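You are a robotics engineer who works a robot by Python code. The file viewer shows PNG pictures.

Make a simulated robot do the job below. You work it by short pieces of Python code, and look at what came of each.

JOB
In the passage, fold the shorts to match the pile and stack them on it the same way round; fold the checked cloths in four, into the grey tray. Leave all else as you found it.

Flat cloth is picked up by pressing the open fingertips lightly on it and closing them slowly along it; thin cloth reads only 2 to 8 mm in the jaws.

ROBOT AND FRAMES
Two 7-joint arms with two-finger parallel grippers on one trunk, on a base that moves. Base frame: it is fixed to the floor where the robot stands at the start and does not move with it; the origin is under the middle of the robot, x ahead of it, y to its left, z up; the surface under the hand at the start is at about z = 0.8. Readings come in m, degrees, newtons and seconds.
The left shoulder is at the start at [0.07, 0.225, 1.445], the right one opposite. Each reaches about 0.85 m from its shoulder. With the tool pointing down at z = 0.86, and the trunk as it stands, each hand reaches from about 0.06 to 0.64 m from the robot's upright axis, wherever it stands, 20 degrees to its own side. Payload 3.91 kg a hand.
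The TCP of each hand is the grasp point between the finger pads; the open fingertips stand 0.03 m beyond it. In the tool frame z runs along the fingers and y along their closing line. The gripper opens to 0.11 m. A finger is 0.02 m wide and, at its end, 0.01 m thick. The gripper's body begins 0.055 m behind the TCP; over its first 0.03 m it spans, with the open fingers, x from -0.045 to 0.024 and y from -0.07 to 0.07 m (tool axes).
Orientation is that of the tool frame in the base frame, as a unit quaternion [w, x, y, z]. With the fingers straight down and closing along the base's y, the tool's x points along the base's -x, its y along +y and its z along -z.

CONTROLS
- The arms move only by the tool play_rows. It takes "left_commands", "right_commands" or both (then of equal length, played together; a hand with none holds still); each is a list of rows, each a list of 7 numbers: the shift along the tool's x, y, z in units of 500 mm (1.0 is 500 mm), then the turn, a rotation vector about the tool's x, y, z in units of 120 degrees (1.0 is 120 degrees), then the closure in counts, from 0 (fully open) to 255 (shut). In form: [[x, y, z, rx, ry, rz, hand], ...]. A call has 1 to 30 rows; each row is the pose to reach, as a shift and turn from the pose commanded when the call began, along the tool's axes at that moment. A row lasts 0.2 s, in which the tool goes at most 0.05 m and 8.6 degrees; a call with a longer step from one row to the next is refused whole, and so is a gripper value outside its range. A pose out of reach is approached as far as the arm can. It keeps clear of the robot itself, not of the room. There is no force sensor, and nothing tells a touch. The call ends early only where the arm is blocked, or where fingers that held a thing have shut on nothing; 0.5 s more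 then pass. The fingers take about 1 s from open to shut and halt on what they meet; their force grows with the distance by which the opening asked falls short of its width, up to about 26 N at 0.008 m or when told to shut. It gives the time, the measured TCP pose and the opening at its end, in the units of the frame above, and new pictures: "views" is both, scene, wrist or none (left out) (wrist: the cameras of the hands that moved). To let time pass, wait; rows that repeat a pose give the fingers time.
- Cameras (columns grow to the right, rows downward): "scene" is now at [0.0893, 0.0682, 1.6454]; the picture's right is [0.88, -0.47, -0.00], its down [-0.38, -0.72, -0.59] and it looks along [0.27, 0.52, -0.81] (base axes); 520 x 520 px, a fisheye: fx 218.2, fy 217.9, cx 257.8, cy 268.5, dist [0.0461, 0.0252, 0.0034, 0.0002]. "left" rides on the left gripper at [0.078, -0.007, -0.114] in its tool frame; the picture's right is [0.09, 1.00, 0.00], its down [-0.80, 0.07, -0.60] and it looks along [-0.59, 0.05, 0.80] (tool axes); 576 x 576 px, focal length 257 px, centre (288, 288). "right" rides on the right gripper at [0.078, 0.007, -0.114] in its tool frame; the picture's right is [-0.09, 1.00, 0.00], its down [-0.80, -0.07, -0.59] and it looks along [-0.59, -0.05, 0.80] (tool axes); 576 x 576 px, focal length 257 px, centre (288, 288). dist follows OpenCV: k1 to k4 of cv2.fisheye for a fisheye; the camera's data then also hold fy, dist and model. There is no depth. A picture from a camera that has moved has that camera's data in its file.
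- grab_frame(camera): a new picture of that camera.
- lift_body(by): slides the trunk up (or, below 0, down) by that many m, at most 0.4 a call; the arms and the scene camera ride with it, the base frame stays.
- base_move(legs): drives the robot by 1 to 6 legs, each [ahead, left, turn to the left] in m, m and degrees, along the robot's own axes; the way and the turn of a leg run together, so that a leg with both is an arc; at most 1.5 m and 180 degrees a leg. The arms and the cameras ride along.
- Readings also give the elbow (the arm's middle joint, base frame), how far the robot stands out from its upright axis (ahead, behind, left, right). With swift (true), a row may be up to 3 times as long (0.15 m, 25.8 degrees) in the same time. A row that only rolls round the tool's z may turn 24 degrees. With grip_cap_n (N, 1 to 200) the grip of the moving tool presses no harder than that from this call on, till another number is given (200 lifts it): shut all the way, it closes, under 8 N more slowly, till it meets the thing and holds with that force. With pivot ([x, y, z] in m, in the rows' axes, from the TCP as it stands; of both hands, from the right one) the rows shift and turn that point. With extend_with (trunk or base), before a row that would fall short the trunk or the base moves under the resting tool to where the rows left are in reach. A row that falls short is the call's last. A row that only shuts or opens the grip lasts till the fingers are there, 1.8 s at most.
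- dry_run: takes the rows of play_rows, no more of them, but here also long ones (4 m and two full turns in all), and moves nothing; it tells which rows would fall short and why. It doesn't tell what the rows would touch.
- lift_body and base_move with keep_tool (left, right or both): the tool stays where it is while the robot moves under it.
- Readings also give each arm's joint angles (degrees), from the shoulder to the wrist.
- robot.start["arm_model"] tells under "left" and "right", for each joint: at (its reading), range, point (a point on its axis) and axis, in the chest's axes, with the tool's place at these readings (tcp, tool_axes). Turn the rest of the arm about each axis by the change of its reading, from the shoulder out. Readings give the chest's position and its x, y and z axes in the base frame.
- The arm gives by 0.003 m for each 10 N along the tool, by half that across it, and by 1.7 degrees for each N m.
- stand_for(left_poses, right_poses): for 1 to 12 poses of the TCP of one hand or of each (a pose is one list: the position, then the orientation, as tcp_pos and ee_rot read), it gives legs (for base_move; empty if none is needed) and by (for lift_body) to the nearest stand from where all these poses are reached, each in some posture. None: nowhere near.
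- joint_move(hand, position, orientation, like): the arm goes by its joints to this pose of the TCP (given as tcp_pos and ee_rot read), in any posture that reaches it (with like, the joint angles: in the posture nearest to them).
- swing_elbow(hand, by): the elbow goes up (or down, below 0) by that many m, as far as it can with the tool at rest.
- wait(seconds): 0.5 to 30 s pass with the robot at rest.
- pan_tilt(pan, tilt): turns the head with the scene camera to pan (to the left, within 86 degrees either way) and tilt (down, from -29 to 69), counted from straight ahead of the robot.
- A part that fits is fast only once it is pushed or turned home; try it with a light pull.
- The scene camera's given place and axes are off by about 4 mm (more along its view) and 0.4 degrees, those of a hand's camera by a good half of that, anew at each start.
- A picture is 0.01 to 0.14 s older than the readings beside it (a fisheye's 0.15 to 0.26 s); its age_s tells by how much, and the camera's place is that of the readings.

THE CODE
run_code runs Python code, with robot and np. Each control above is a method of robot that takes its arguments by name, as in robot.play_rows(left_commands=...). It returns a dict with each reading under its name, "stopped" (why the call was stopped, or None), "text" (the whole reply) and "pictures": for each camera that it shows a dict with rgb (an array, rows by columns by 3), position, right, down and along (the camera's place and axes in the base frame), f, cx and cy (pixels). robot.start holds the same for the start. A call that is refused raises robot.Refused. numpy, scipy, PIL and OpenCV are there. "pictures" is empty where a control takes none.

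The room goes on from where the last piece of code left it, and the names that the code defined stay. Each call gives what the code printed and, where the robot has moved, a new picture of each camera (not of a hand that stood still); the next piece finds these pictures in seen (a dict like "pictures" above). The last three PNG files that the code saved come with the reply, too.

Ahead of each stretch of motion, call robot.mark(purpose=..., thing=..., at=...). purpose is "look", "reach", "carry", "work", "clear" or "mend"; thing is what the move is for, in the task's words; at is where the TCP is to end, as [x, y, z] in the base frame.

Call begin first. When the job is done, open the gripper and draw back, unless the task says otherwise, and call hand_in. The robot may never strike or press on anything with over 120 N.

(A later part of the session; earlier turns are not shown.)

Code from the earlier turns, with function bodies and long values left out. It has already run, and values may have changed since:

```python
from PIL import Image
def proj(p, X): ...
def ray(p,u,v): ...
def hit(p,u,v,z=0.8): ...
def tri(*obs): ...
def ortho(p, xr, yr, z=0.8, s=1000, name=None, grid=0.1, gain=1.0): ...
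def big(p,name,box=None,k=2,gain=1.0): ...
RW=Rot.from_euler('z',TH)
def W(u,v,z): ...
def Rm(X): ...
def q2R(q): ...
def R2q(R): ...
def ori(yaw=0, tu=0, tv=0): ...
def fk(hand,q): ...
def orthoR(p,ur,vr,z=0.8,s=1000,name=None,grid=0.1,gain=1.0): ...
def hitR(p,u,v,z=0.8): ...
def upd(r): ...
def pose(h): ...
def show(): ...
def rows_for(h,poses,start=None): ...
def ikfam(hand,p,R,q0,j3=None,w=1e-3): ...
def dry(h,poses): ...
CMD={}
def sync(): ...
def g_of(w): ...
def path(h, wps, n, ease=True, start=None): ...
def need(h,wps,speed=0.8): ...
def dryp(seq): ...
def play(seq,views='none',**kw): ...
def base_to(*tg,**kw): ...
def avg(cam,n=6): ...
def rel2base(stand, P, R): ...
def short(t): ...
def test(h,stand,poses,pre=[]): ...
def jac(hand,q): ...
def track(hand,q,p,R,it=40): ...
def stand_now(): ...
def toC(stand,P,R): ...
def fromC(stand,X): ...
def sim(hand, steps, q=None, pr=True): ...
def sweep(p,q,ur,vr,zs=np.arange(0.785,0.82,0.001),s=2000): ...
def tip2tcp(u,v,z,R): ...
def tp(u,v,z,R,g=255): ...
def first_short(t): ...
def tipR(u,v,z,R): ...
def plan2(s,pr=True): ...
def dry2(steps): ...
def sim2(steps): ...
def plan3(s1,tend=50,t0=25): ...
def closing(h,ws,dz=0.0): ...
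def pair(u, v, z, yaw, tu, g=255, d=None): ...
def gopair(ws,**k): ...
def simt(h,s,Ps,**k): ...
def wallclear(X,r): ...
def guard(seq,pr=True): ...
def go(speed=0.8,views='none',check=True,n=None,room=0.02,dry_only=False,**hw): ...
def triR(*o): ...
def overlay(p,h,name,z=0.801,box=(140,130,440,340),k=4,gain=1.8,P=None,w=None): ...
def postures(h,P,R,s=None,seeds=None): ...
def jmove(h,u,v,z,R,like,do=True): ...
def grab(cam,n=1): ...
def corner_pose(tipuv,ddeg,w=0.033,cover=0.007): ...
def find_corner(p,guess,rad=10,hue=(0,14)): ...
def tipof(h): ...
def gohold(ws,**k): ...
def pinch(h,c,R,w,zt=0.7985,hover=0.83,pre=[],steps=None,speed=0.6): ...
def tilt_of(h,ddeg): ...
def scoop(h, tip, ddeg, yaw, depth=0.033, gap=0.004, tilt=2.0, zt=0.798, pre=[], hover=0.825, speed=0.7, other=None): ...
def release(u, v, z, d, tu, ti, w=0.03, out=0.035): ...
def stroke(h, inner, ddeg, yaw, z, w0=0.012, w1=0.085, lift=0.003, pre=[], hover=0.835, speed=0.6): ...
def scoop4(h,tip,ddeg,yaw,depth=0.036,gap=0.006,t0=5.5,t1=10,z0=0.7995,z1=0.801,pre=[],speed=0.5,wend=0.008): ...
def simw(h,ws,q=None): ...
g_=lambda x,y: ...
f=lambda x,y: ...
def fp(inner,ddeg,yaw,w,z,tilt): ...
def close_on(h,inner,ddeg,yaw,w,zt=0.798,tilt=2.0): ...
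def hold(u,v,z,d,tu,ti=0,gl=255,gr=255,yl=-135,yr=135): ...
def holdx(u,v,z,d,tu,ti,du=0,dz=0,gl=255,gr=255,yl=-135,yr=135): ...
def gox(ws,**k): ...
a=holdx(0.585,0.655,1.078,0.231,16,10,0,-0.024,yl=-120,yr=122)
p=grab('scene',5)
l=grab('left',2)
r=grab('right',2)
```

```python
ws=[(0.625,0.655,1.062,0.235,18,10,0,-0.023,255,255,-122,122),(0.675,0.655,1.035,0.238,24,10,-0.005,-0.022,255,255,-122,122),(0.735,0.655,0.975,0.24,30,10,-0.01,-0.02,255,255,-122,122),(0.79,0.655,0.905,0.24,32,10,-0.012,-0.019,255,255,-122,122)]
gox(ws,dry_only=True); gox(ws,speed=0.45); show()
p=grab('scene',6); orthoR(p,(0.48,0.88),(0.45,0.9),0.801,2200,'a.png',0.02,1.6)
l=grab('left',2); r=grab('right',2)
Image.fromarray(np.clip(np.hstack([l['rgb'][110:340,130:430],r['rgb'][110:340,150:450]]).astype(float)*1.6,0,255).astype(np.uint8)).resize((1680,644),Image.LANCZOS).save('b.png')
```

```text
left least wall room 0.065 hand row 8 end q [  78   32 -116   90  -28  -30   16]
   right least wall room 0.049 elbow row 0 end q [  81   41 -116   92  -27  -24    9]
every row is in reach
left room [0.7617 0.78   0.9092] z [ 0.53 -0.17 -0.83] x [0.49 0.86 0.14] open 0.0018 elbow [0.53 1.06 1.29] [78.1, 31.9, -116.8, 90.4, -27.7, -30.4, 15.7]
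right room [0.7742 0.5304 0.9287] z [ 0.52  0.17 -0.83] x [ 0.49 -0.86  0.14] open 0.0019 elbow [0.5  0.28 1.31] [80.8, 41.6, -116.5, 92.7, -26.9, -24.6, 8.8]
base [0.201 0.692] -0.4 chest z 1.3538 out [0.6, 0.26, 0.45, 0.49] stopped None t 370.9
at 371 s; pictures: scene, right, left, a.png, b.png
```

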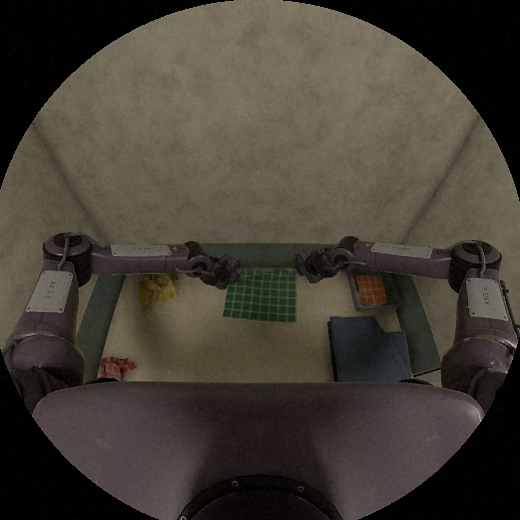

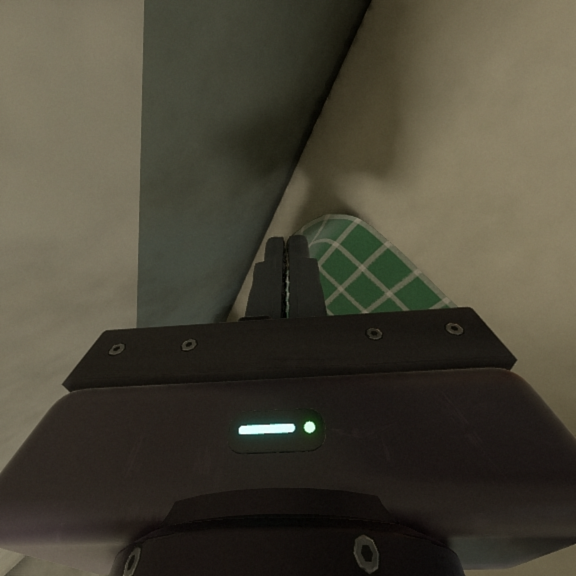

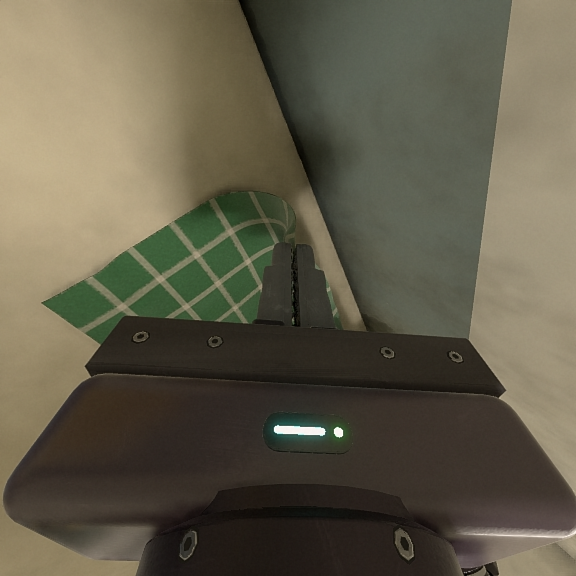

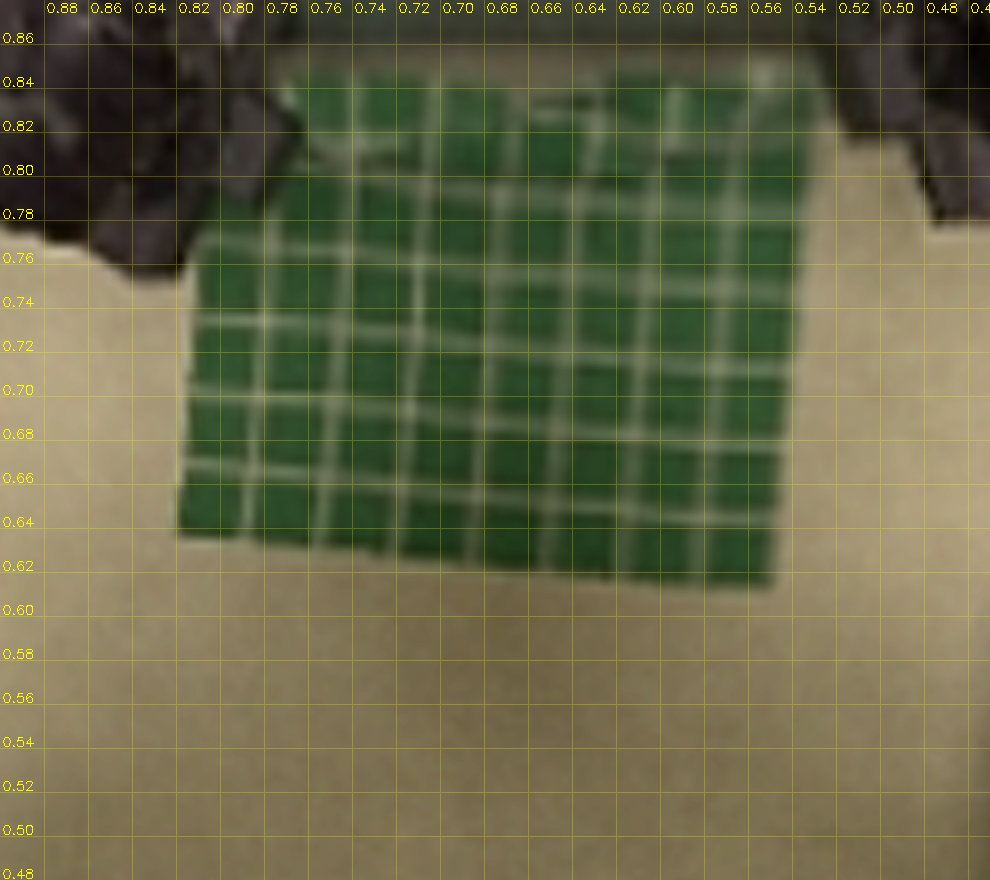

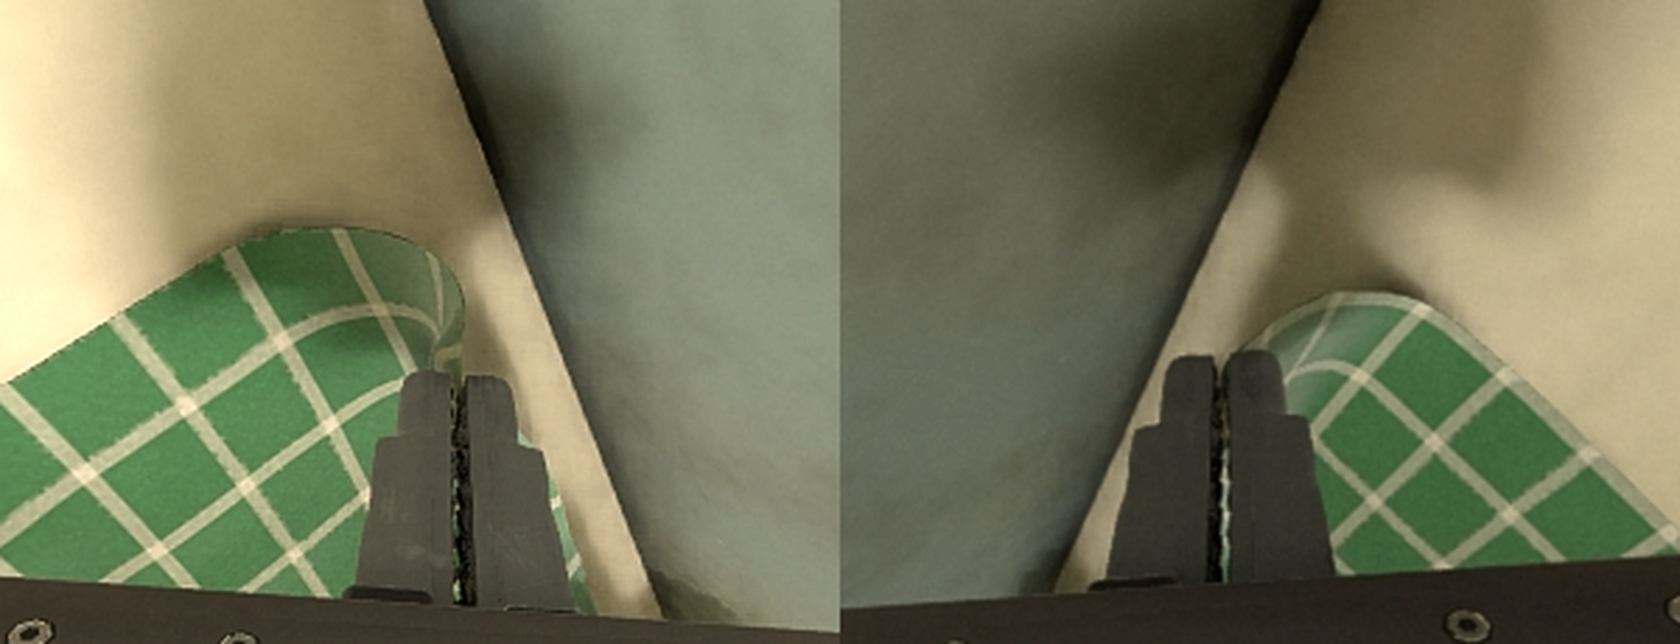

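```python
def frame(A,B):
    A=np.array(A);B=np.array(B); n=(A-B)/np.linalg.norm(A-B); e=np.array([n[1],-n[0]]); return A,B,e,n,np.degrees(np.arctan2(e[1],e[0]))
def fold_ws(A,B,gl,gr,S,steps):
    # gl,gr: grip places (from the top hem, from the side hem); steps: (x of the top hem from the lower hem, z of the hem, tu, ti, yaw off)
    A,B,e,n,rot=frame(A,B); L=[];Rr=[]
    for x,z,tu,ti,yo in steps:
        f=np.array([S/2-x,0.803-z]); f=f/np.linalg.norm(f)
        for out,c,g,sg,y in((L,A,gl,-1,-135+yo),(Rr,B,gr,1,135-yo)):
            P=c+e*(x+f[0]*g[0])+n*sg*g[1]; zz=max(z+f[1]*g[0],0.817); out.append(tp(P[0],P[1],zz,ori(y+rot,tu,sg*ti)))
    return L,Rr
A_,B_=(0.636,0.820),(0.612,0.548)
L,Rr=fold_ws(A_,B_,(0.03,0.031),(0.005,0.003),0.273,[(0.125,0.915,32,12,10),(0.07,0.895,32,18,6),(0.025,0.852,32,26,2),(0.0,0.818,32,30,0)])
simw('left',L); simw('right',Rr); go(left=L,right=Rr,dry_only=True)
go(left=L,right=Rr,speed=0.42); show()
p=grab('scene',6); orthoR(p,(0.52,0.84),(0.45,0.9),0.803,2400,'a.png',0.02,1.6)
l=grab('left',2); r=grab('right',2)
Image.fromarray(np.clip(np.hstack([l['rgb'][110:340,180:480],r['rgb'][110:340,100:400]]).astype(float)*1.7,0,255).astype(np.uint8)).resize((1680,644),Image.LANCZOS).save('b.png')
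```

```text
left [0.745 0.784 0.91 ] q [  80   34 -120   94  -24  -30    8] err 0.000 elbow [0.53 1.06 1.3 ] wrist [0.64 0.86 1.13]
  left [0.705 0.79  0.895] q [  78   39 -126  100  -11  -29   -1] err 0.000 elbow [0.51 1.09 1.3 ] wrist [0.6  0.89 1.11]
  left [0.67  0.797 0.862] q [  73   42 -132   99    6  -23  -12] err 0.000 elbow [0.49 1.1  1.28] wrist [0.56 0.93 1.06]
  left [0.648 0.801 0.839] q [  69   42 -135   97   15  -19  -17] err 0.000 elbow [0.48 1.1  1.26] wrist [0.53 0.94 1.03]
  right [0.722 0.534 0.935] q [  80   48 -117  104  -25  -29   10] err 0.000 elbow [0.48 0.25 1.31] wrist [0.61 0.45 1.16]
  right [0.669 0.536 0.915] q [  77   54 -123  110  -11  -29   -1] err 0.000 elbow [0.45 0.23 1.3 ] wrist [0.56 0.43 1.12]
  right [0.626 0.536 0.873] q [  70   55 -129  108    7  -22  -13] err 0.000 elbow [0.44 0.23 1.28] wrist [0.51 0.4  1.07]
  right [0.602 0.536 0.839] q [  63   53 -131  103   17  -17  -18] err 0.000 elbow [0.43 0.23 1.26] wrist [0.48 0.39 1.03]
   left least wall room 0.073 hand row 0 end q [  69   42 -135   97   15  -19  -17]
   right least wall room 0.057 elbow row 4 end q [  63   53 -131  103   17  -17  -18]
every row is in reach
left room [0.6475 0.8008 0.8376] z [ 0.5  -0.47 -0.72] x [0.75 0.66 0.08] open 0.0018 elbow [0.46 1.12 1.24] [61.2, 46.2, -123.5, 96.6, 10.4, -18.5, -24.0]
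right room [0.6017 0.5367 0.8383] z [ 0.51  0.48 -0.72] x [ 0.66 -0.75 -0.04] open 0.0019 elbow [0.42 0.23 1.25] [57.5, 55.3, -124.2, 102.5, 15.1, -16.1, -22.0]
base [0.201 0.692] -0.4 chest z 1.3547 out [0.47, 0.26, 0.51, 0.54] stopped None t 374.0
at 374 s; pictures: scene, right, left, a.png, b.png
```

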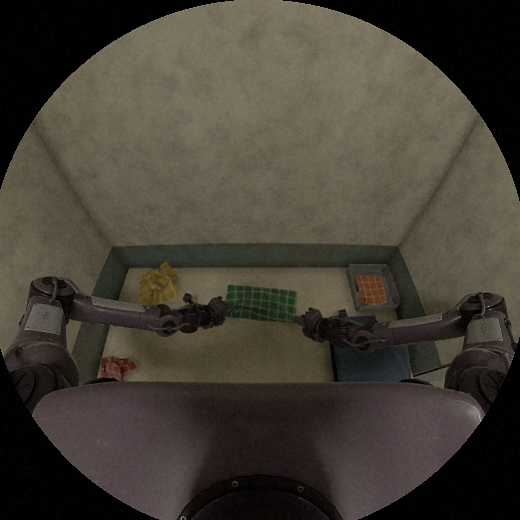

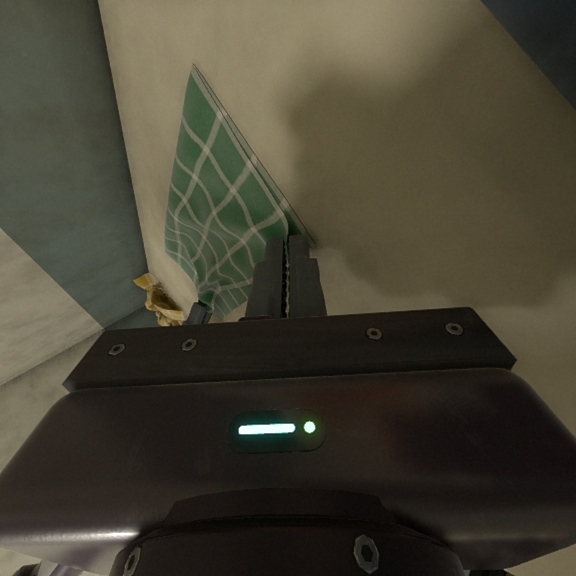

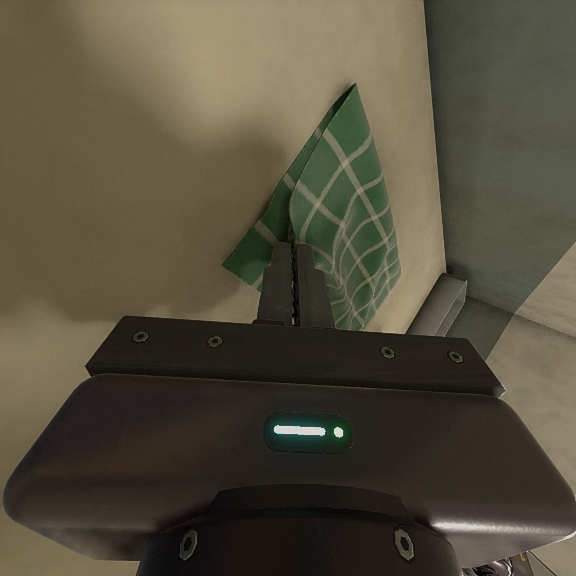

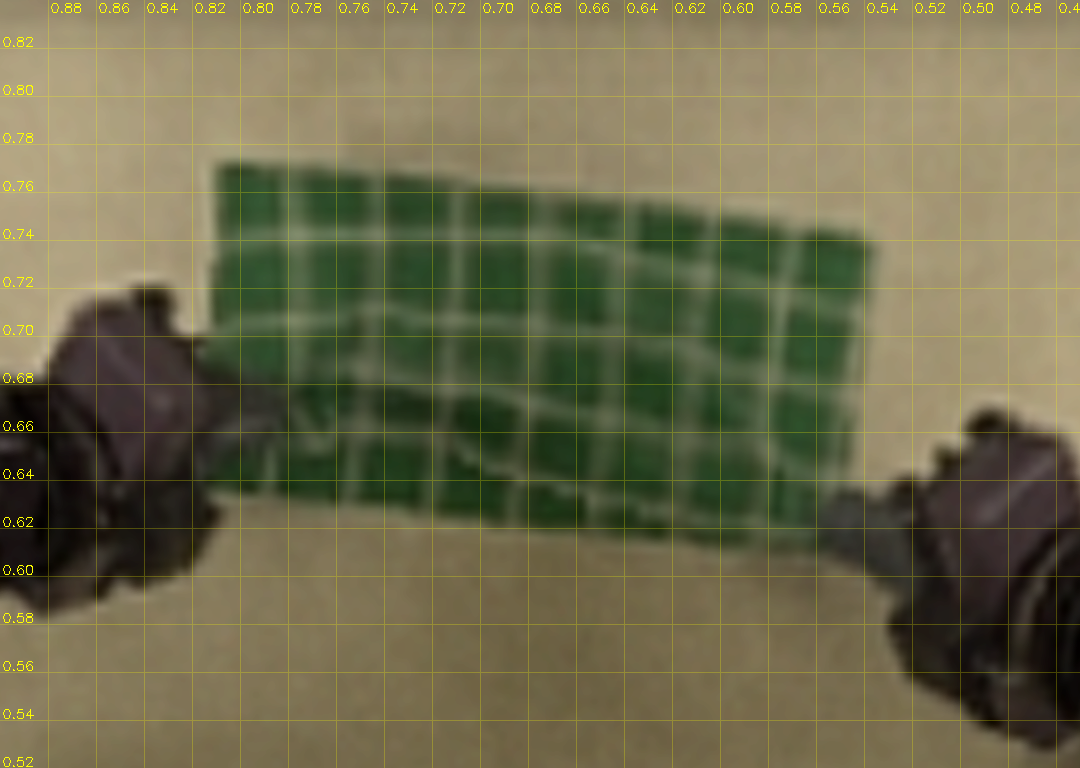

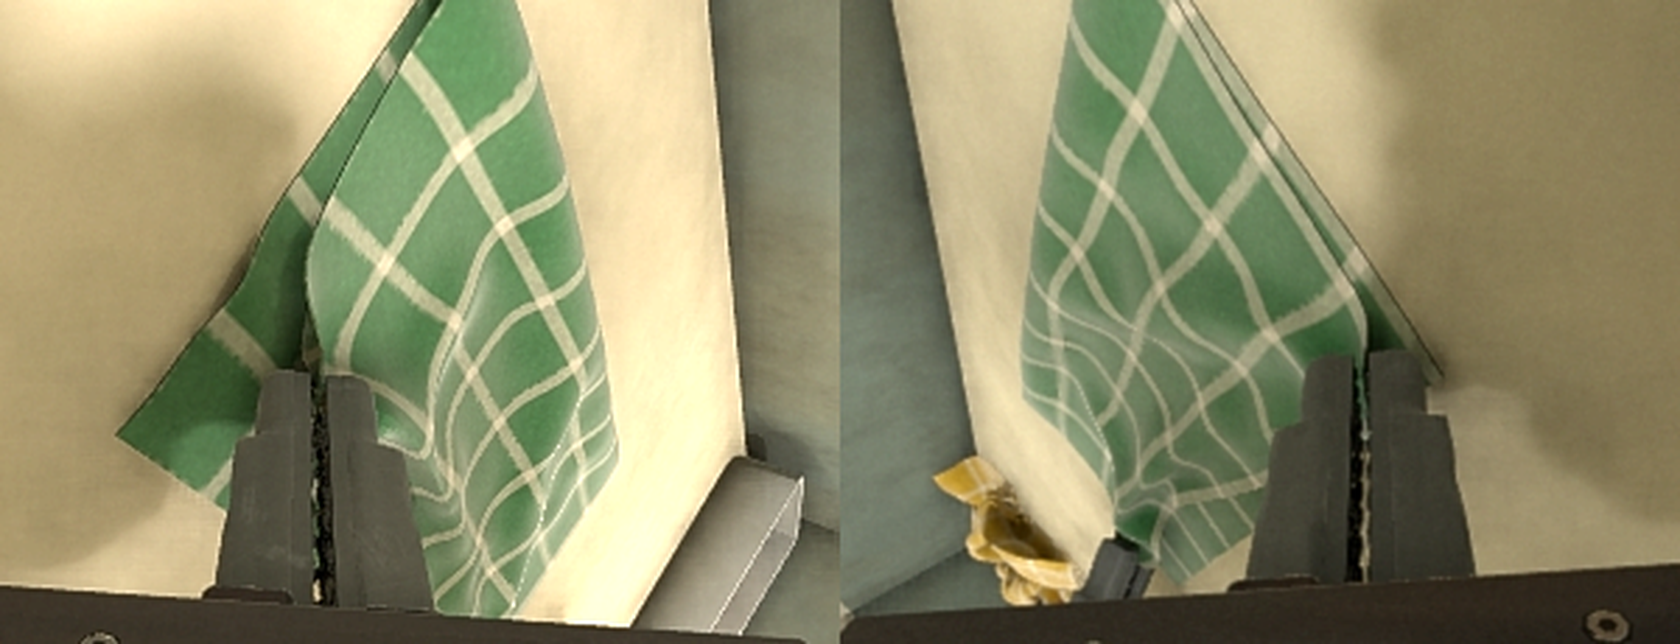

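```python
def withdraw(dirs,dist=0.045,w=0.013,dz=0.0,up=0.02,dt=0.75):
    seq={}
    for h,dd in dirs.items():
        p0,R=CMD[h]; t=Rm(p0+R.apply([0,0,.03])); d=np.array([np.cos(np.radians(dd)),np.sin(np.radians(dd)),0])
        y=(RW.inv()*R).apply([0,1,0]); y=y*np.sign(y[2]); t=t+y*(w-0.003)/2; g=g_of(w)
        rows=[tp(*t,R,g)]*3
        for k in (0.2,0.45,0.72,1.0): rows.append(tp(*(t+d*dist*k+[0,0,dz*min(1,2*k)]),R,g))
        rows.append(tp(*(t+d*(dist+0.008)+[0,0,up]),R,g)); seq[h]=rows
    t=dryp(seq); c=guard(seq,pr=False); print(short(t),round(c,3))
    if 'fall short' not in t and c>0.02: play(seq)
robot.mark(purpose='clear',thing='green checked cloth',at=list(W(0.57,0.5,0.86)))
withdraw({'left':148,'right':220},dz=-0.004); show()
p=grab('scene',6); orthoR(p,(0.52,0.84),(0.45,0.9),0.803,2400,'a.png',0.02,1.6)
l=grab('left',2); r=grab('right',2)
Image.fromarray(np.clip(np.hstack([l['rgb'][70:340,220:520],r['rgb'][70:340,60:360]]).astype(float)*1.7,0,255).astype(np.uint8)).resize((1680,756),Image.LANCZOS).save('b.png')
```

```text
every row is in reach 0.029
left room [0.605  0.8263 0.8609] z [ 0.51 -0.47 -0.72] x [0.74 0.66 0.09] open 0.0128 elbow [0.42 1.16 1.25] [59.1, 56.6, -122.5, 107.2, 12.4, -19.8, -31.8]
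right room [0.5643 0.5057 0.8618] z [ 0.5   0.47 -0.72] x [ 0.66 -0.75 -0.04] open 0.0129 elbow [0.37 0.2  1.27] [55.4, 66.3, -122.9, 111.0, 15.4, -14.2, -28.7]
base [0.201 0.692] -0.4 chest z 1.3542 out [0.43, 0.26, 0.54, 0.57] stopped None t 376.2
at 376 s; pictures: scene, right, left, a.png, b.png
```

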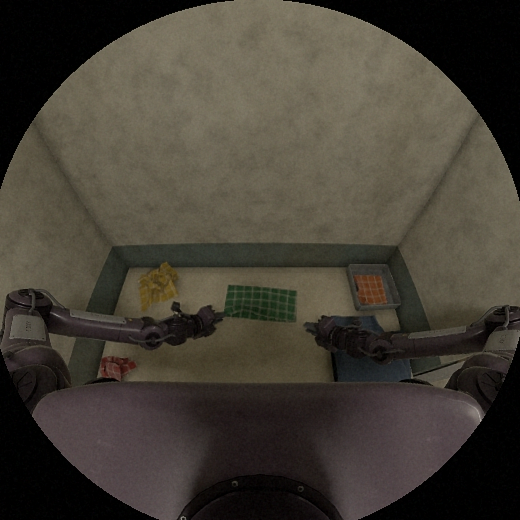

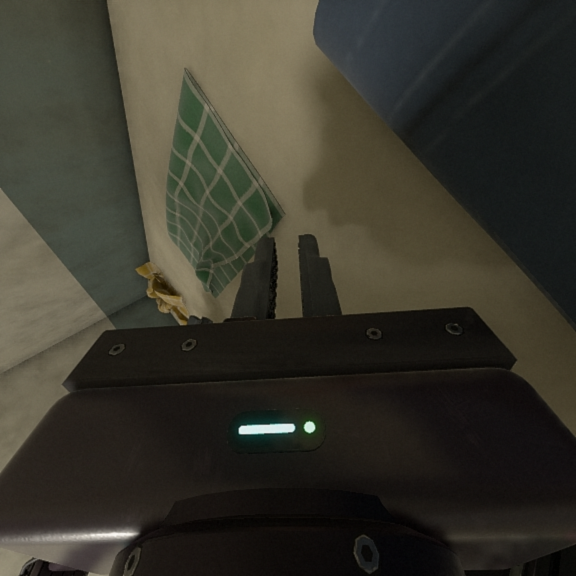

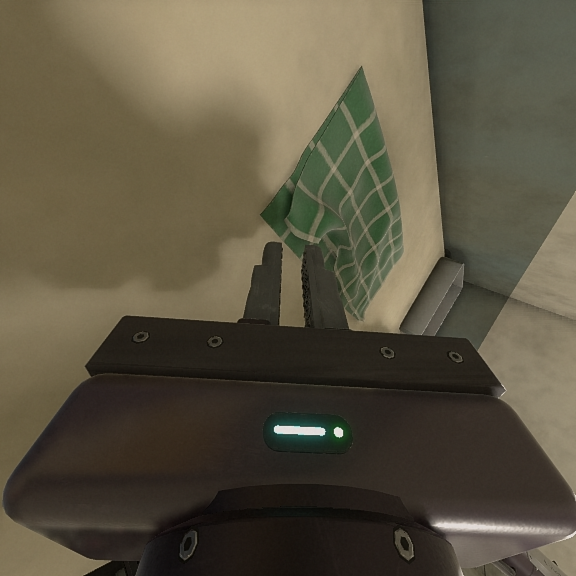

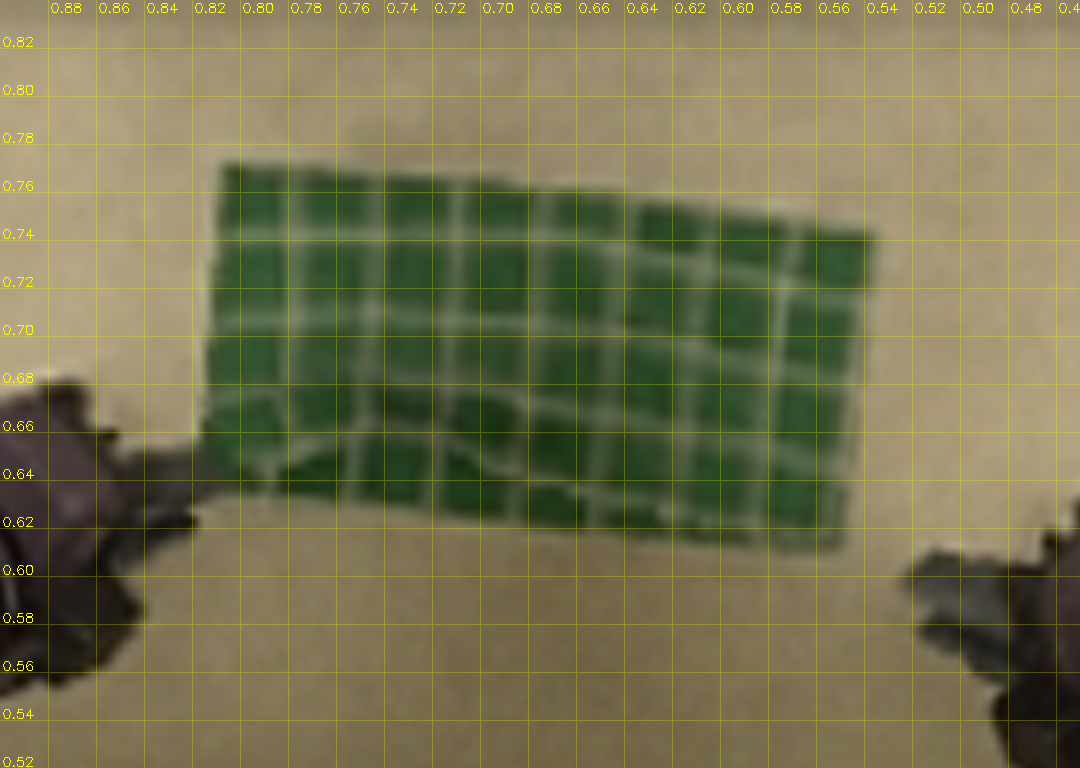

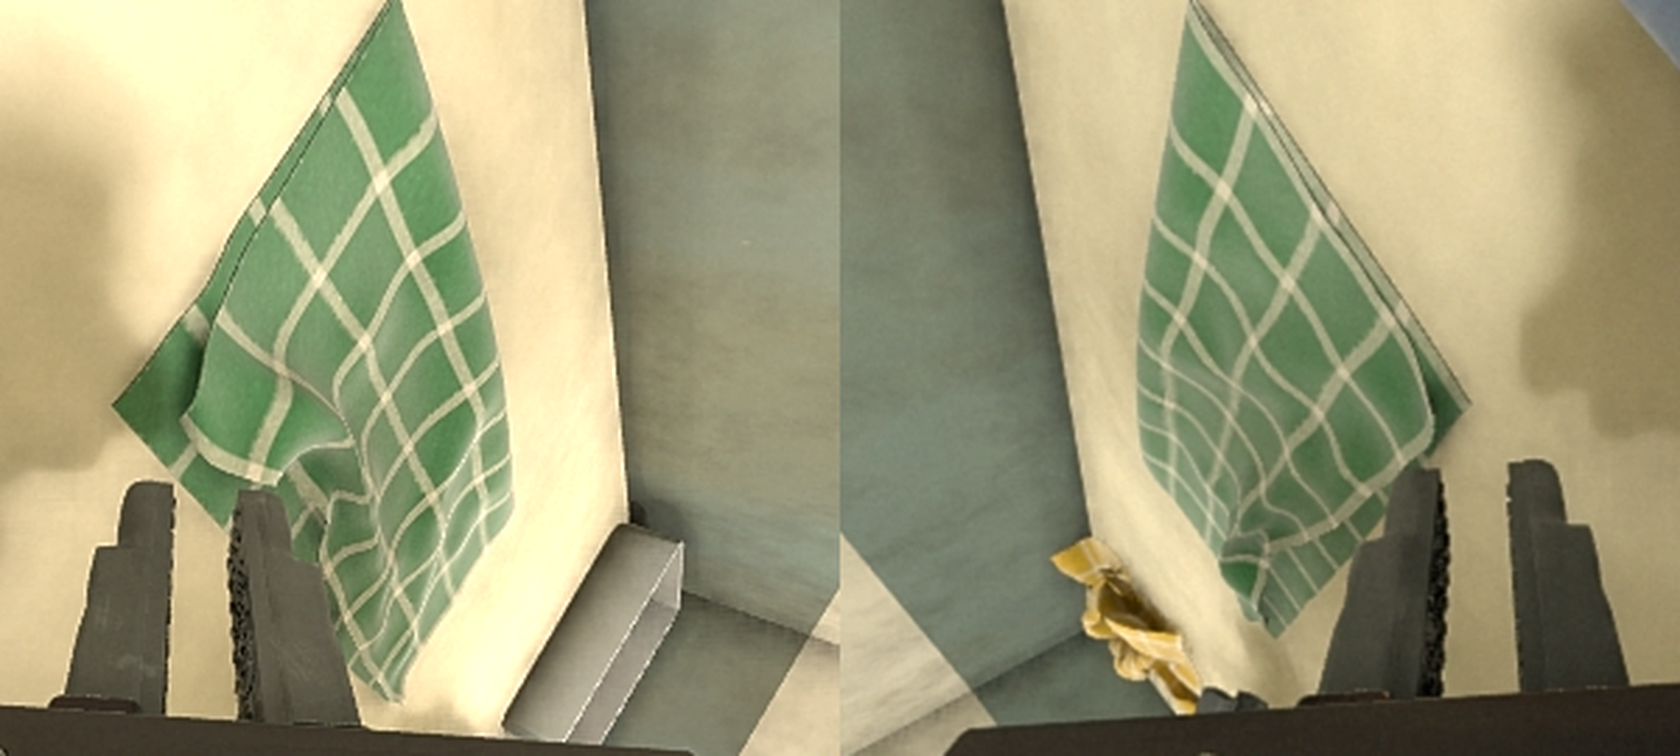

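```python
robot.mark(purpose='work',thing='green checked cloth',at=list(W(0.68,0.745,0.835)))
L=[tp(0.64,0.80,0.865,ori(-125,20,-18),g_of(0.013)),tp(0.715,0.742,0.855,ori(-95,0,0),g_of(0.013))]
Rr=[tp(0.61,0.52,0.88,ori(110,15,15),g_of(0.03)),tp(0.67,0.53,0.90,ori(80,0,0),g_of(0.038))]
go(left=L,right=Rr,dry_only=True); go(left=L,right=Rr,speed=0.7); show()
l=grab('left',3); big(l,'b.png',(130,60,450,330),4,1.7)
p=grab('scene',8); big(p,'a.png',(215,275,305,330),14,2.0)
```

```text
left least wall room 0.073 hand row 11 end q [ 70  12 -99  62 -70 -11  45]
   right least wall room 0.026 elbow row 0 end q [  77   35 -101   89  -71  -11   63]
every row is in reach
left room [0.7148 0.7411 0.8838] z [ 0.  0. -1.] x [0.09 1.   0.  ] open 0.0128 elbow [0.55 0.96 1.25] [70.0, 12.1, -98.3, 62.5, -69.7, -11.9, 44.8]
right room [0.6702 0.5306 0.9287] z [-0.  0. -1.] x [-0.17 -0.99  0.  ] open 0.0389 elbow [0.52 0.31 1.29] [76.2, 35.2, -101.0, 89.8, -70.9, -11.3, 63.4]
base [0.201 0.692] -0.4 chest z 1.3545 out [0.58, 0.26, 0.34, 0.46] stopped None t 380.2
at 380 s; pictures: scene, right, left, b.png, a.png
```

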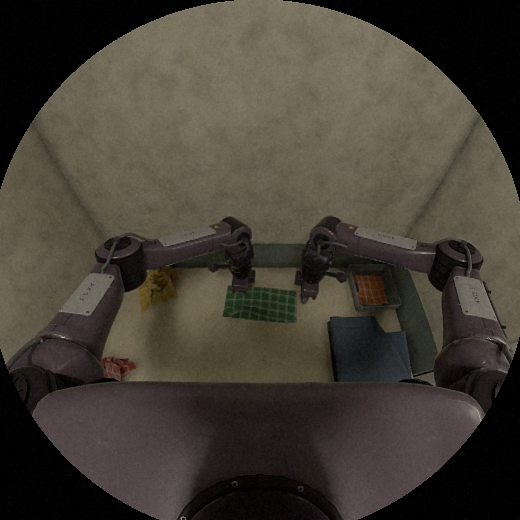

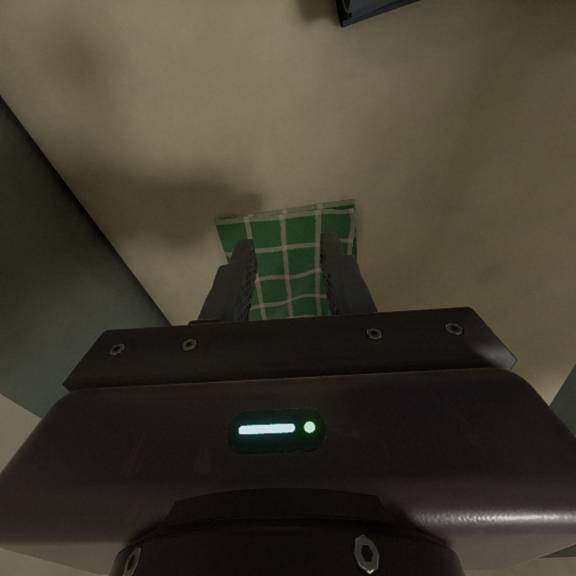

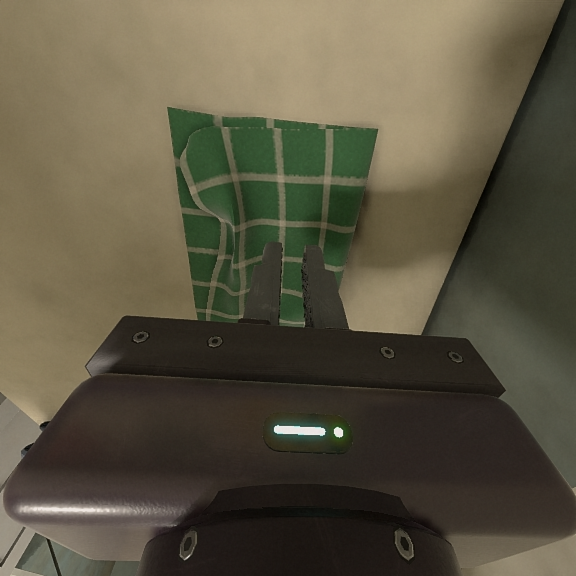

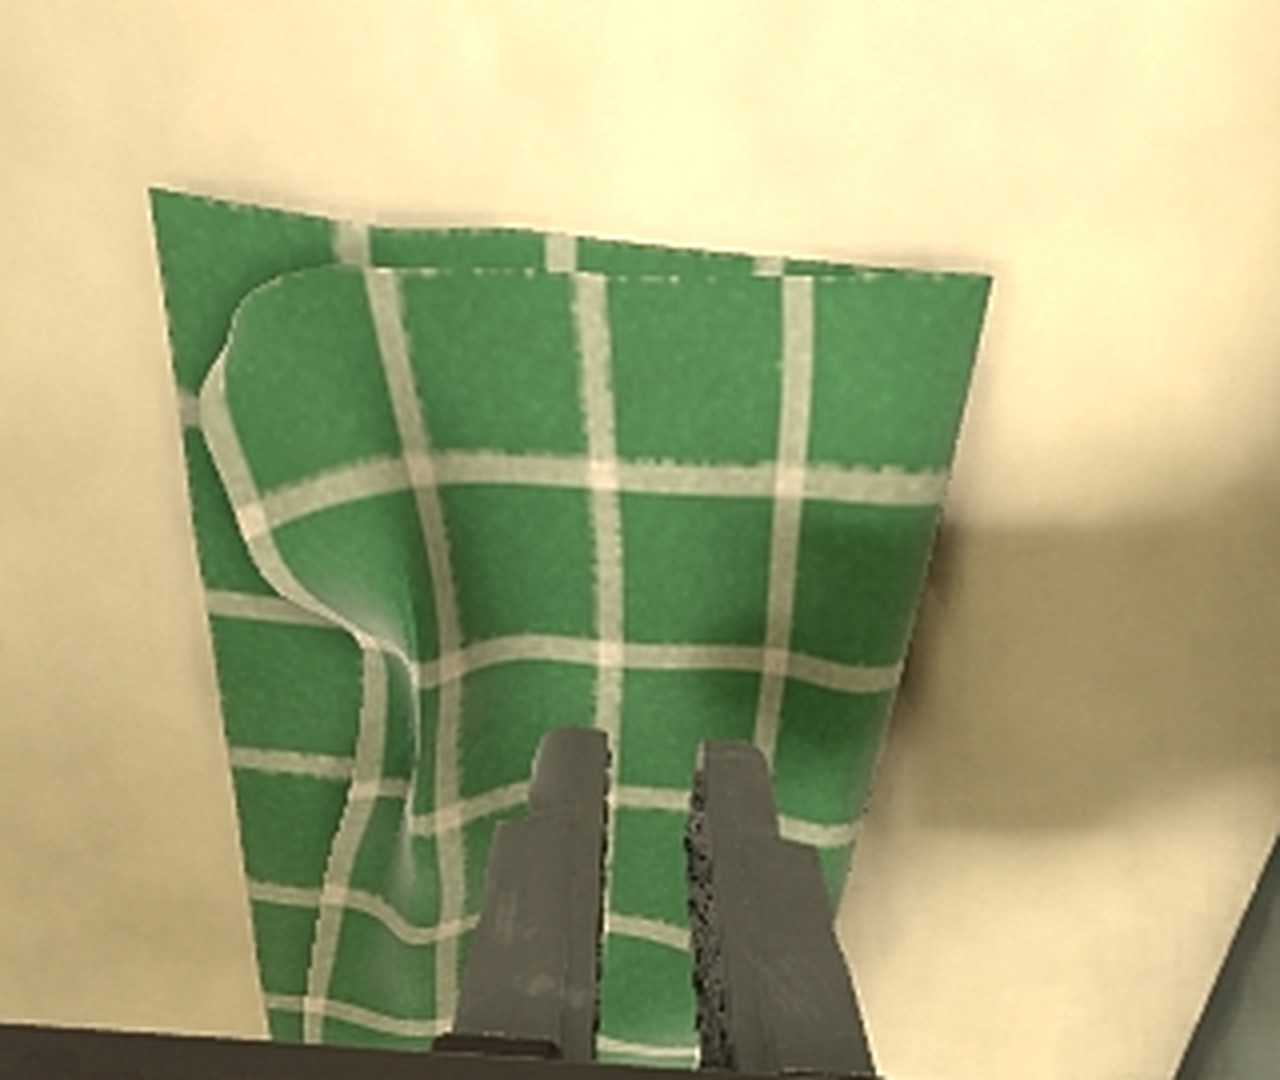

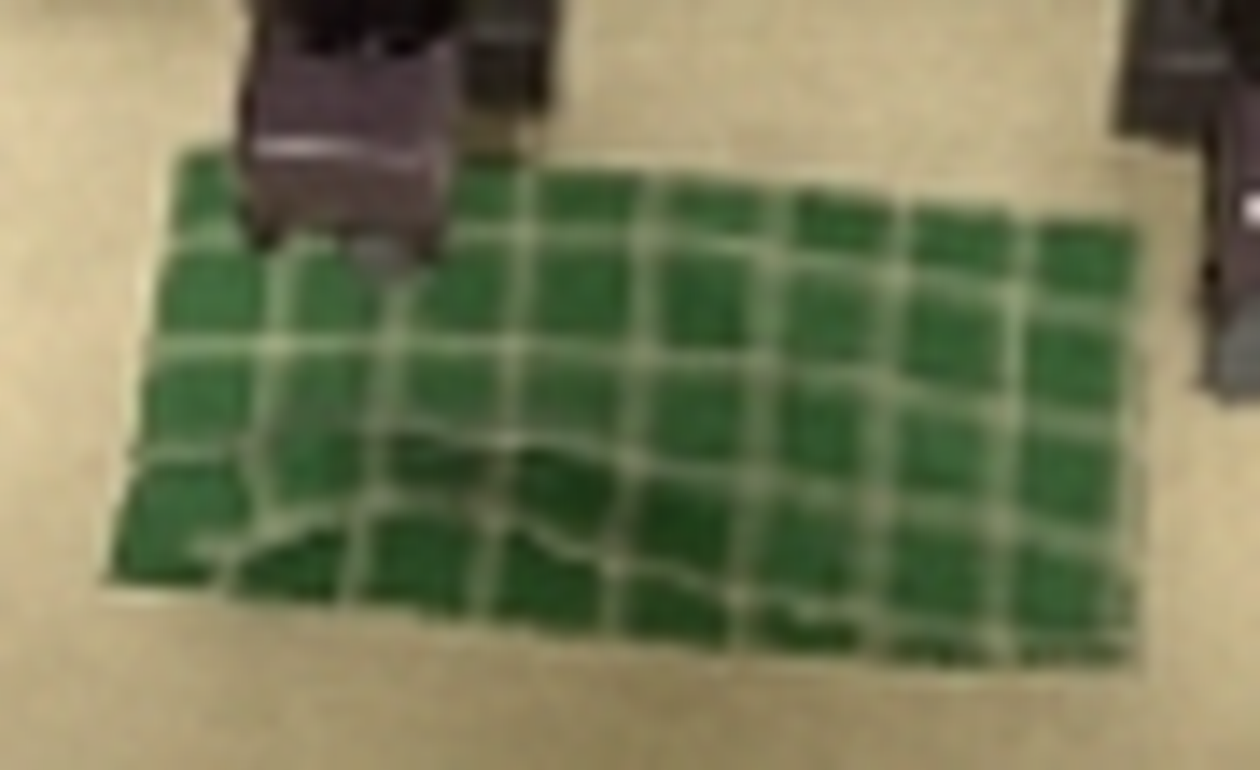

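```python
stroke('left',(0.722,0.728),-5,-95,0.801,w0=0.013,w1=0.105,lift=0.0025,hover=0.83)
go(left=[tp(0.675,0.745,0.85,ori(-100,0,0),g_of(0.095))],speed=0.5)
l=grab('left',3); big(l,'b.png',(130,60,450,330),4,1.7)
p=grab('scene',8); big(p,'c.png',(215,275,305,330),14,2.0)
```

```text
touch [0.7166 0.7274 0.8031]
end [0.6707 0.7325 0.8022] 0.1049
at 385 s; pictures: scene, left, a.png, b.png, c.png
```

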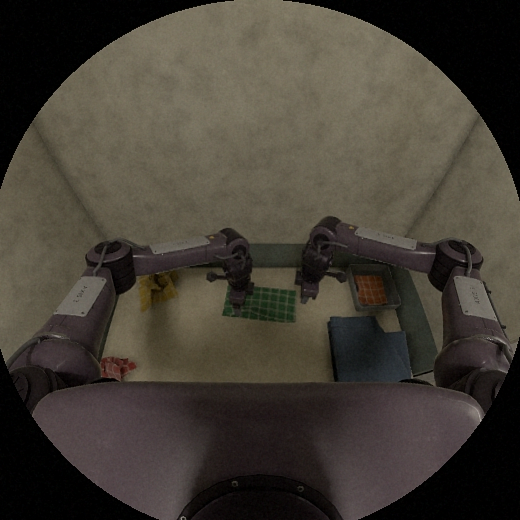

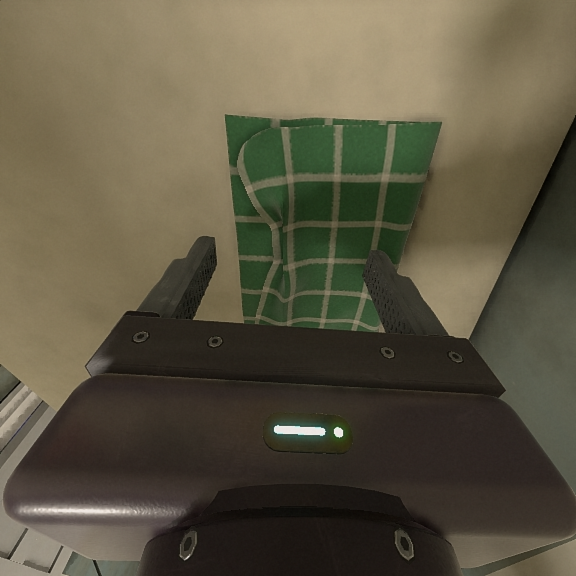

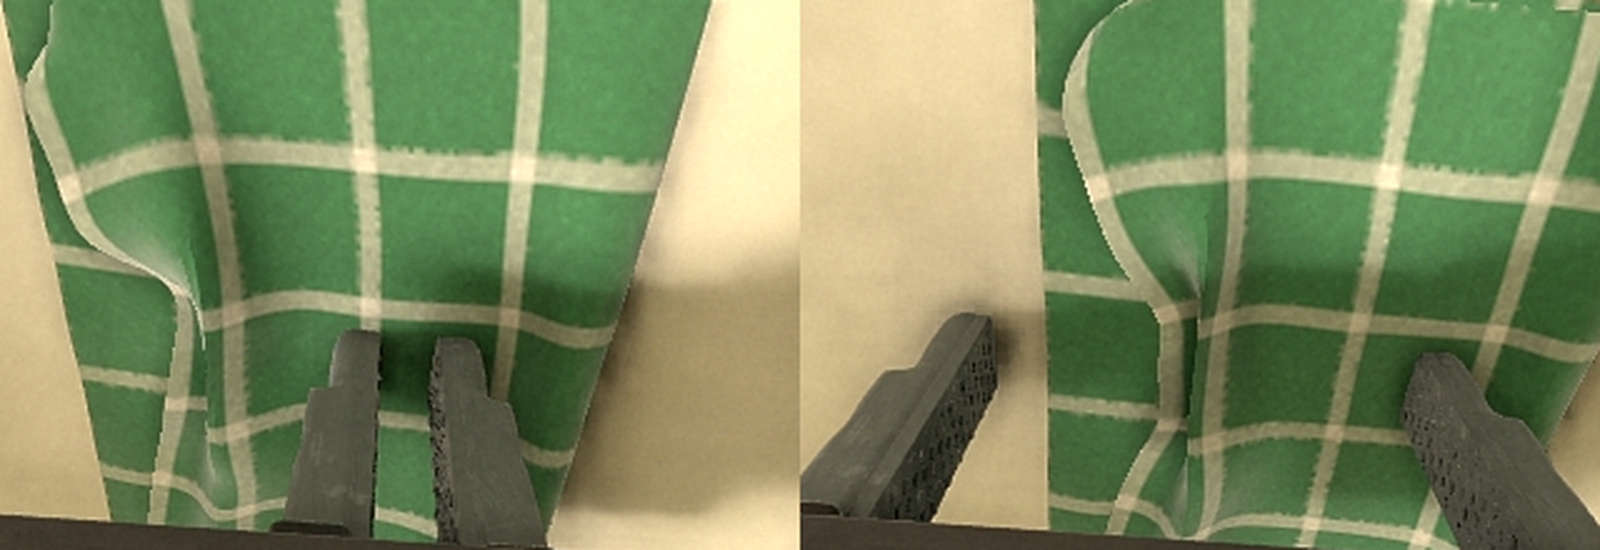

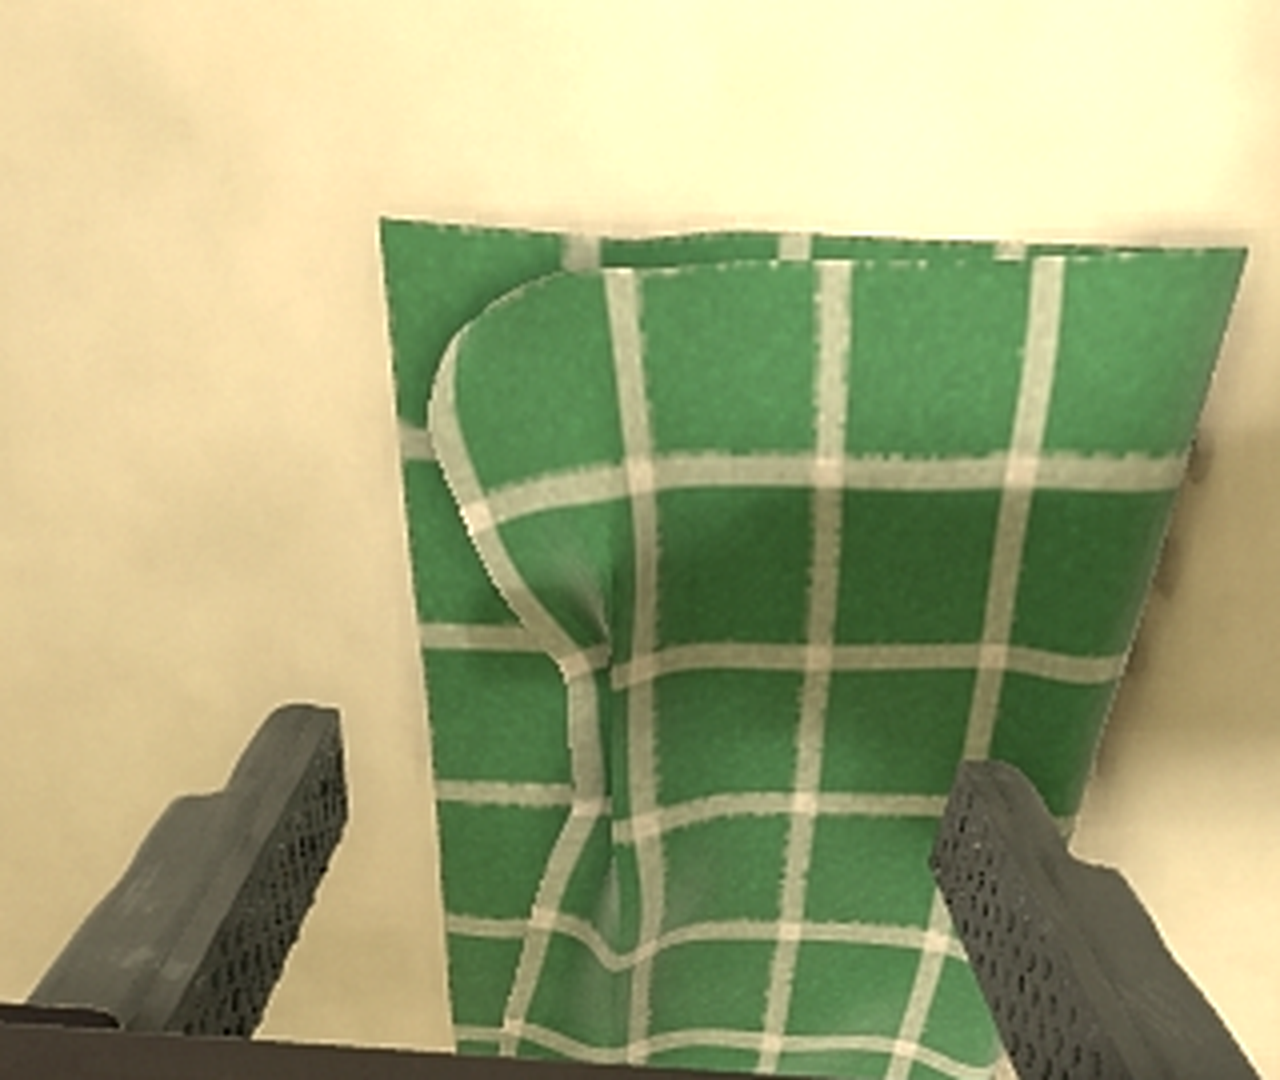

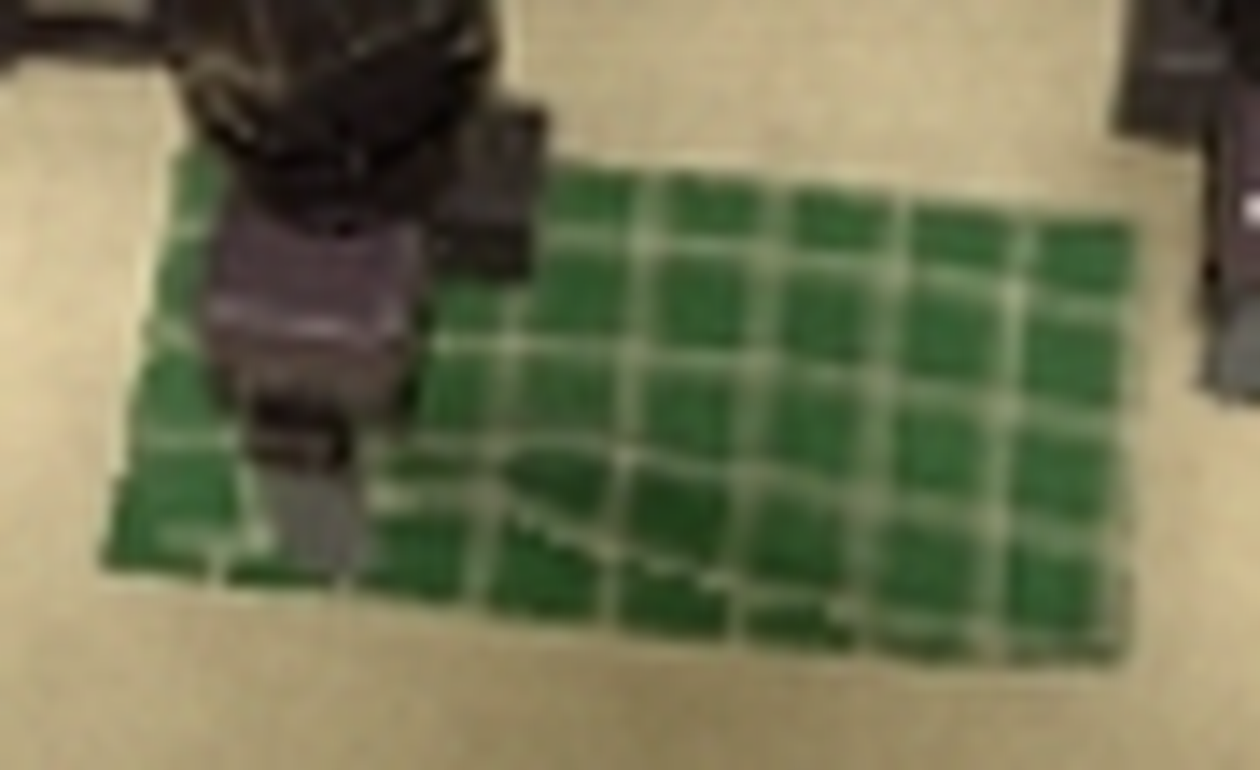

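```python
robot.mark(purpose='reach',thing='yellow checked cloth',at=list(W(0.72,1.08,0.97)))
L=[tp(0.70,0.90,0.92,ori(-118,0,0),g_of(0.06)),tp(0.725,1.085,0.945,ori(-135,5,5),g_of(0.037))]
go(left=L,dry_only=True); go(left=L,speed=0.8); show()
Pg=[(0.69,0.70,0.87,ori(140,0,0)),(0.703,0.803,0.83,ori(175,0,-3)),(0.703,0.803,0.80,ori(175,0,-3)),(0.692,0.68,0.90,ori(175,2,20)),(0.683,0.58,0.826,ori(175,5,55)),(0.678,0.525,0.83,ori(175,4,40))]
s0=stand_now()
for st in [s0,(s0[0],s0[1]+0.05,s0[2],s0[3]),(s0[0],s0[1],s0[2],s0[3]-0.06)]:
    simt('right',st,Pg[:3]); print(test('right',st,[(tipR(*p),p[3]) for p in Pg]))
l=grab('left',4); LY=l; big(l,'b.png',(60,0,520,330),3,1.5)
```

```text
left least wall room 0.073 hand row 10 end q [  86   58 -106   81  -68   -6  -21]
every row is in reach
left room [0.7219 1.0824 0.9741] z [ 0.09  0.09 -0.99] x [0.7  0.7  0.12] open 0.0366 elbow [0.45 1.16 1.34] [86.3, 58.4, -106.7, 82.7, -67.4, -6.4, -20.0]
right room [0.67   0.5321 0.9294] z [-0. -0. -1.] x [-0.17 -0.99  0.  ] open 0.0389 elbow [0.52 0.31 1.29] [76.3, 35.2, -100.9, 89.9, -71.1, -11.2, 63.4]
base [0.201 0.692] -0.4 chest z 1.3541 out [0.58, 0.26, 0.54, 0.45] stopped None t 388.2
  right [0.69 0.7  0.9 ] q [  78    1 -111   64  -66   -2   14] err 0.000 elbow [0.56 0.47 1.29] wrist [0.69 0.7  1.17]
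  right [0.703 0.805 0.86 ] q [ 47 -22 -41  24 -45 -70 -90] err 0.000 elbow [0.48 0.59 1.18] wrist [0.7  0.75 1.08]
  right [0.703 0.805 0.83 ] q [  40  -22  -38   28  -24  -72 -111] err 0.003 elbow [0.46 0.59 1.16] wrist [0.67 0.75 1.05]
right hand would fall short: row 2, 3 (row 2: the arm would meet the robot's body; short by 0.037 m and 11.0 degrees; another posture of the arm reaches the last pose)
  right [0.69 0.7  0.9 ] q [  79   10 -111   71  -65   -3   12] err 0.000 elbow [0.56 0.48 1.29] wrist [0.69 0.7  1.17]
  right [0.703 0.805 0.86 ] q [  73  -20 -126   34  -62   12  -22] err 0.000 elbow [0.53 0.63 1.26] wrist [0.69 0.83 1.13]
  right [0.703 0.805 0.83 ] q [ 57 -22 -75  11 -63 -33 -63] err 0.000 elbow [0.5  0.64 1.21] wrist [0.72 0.78 1.09]
right hand would fall short: row 3 (row 3: the arm would meet the robot's body; short by 0.024 m and 0.0 degrees; another posture of the arm reaches the last pose)
  right [0.69 0.7  0.9 ] q [  84    4 -106   71  -72    0   17] err 0.000 elbow [0.57 0.46 1.26] wrist [0.69 0.7  1.17]
  right [0.703 0.805 0.86 ] q [ 53 -22 -40  27 -69 -71 -67] err 0.000 elbow [0.5  0.59 1.14] wrist [0.72 0.75 1.08]
  right [0.703 0.805 0.83 ] q [ 52 -22 -43  24 -60 -67 -75] err 0.000 elbow [0.49 0.59 1.14] wrist [0.71 0.75 1.05]
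right hand would fall short: row 2, 3 (row 2: the arm would meet the robot's body; short by 0.017 m and 5.0 degrees; another posture of the arm reaches the last pose)
at 388 s; pictures: scene, left, b.png
```

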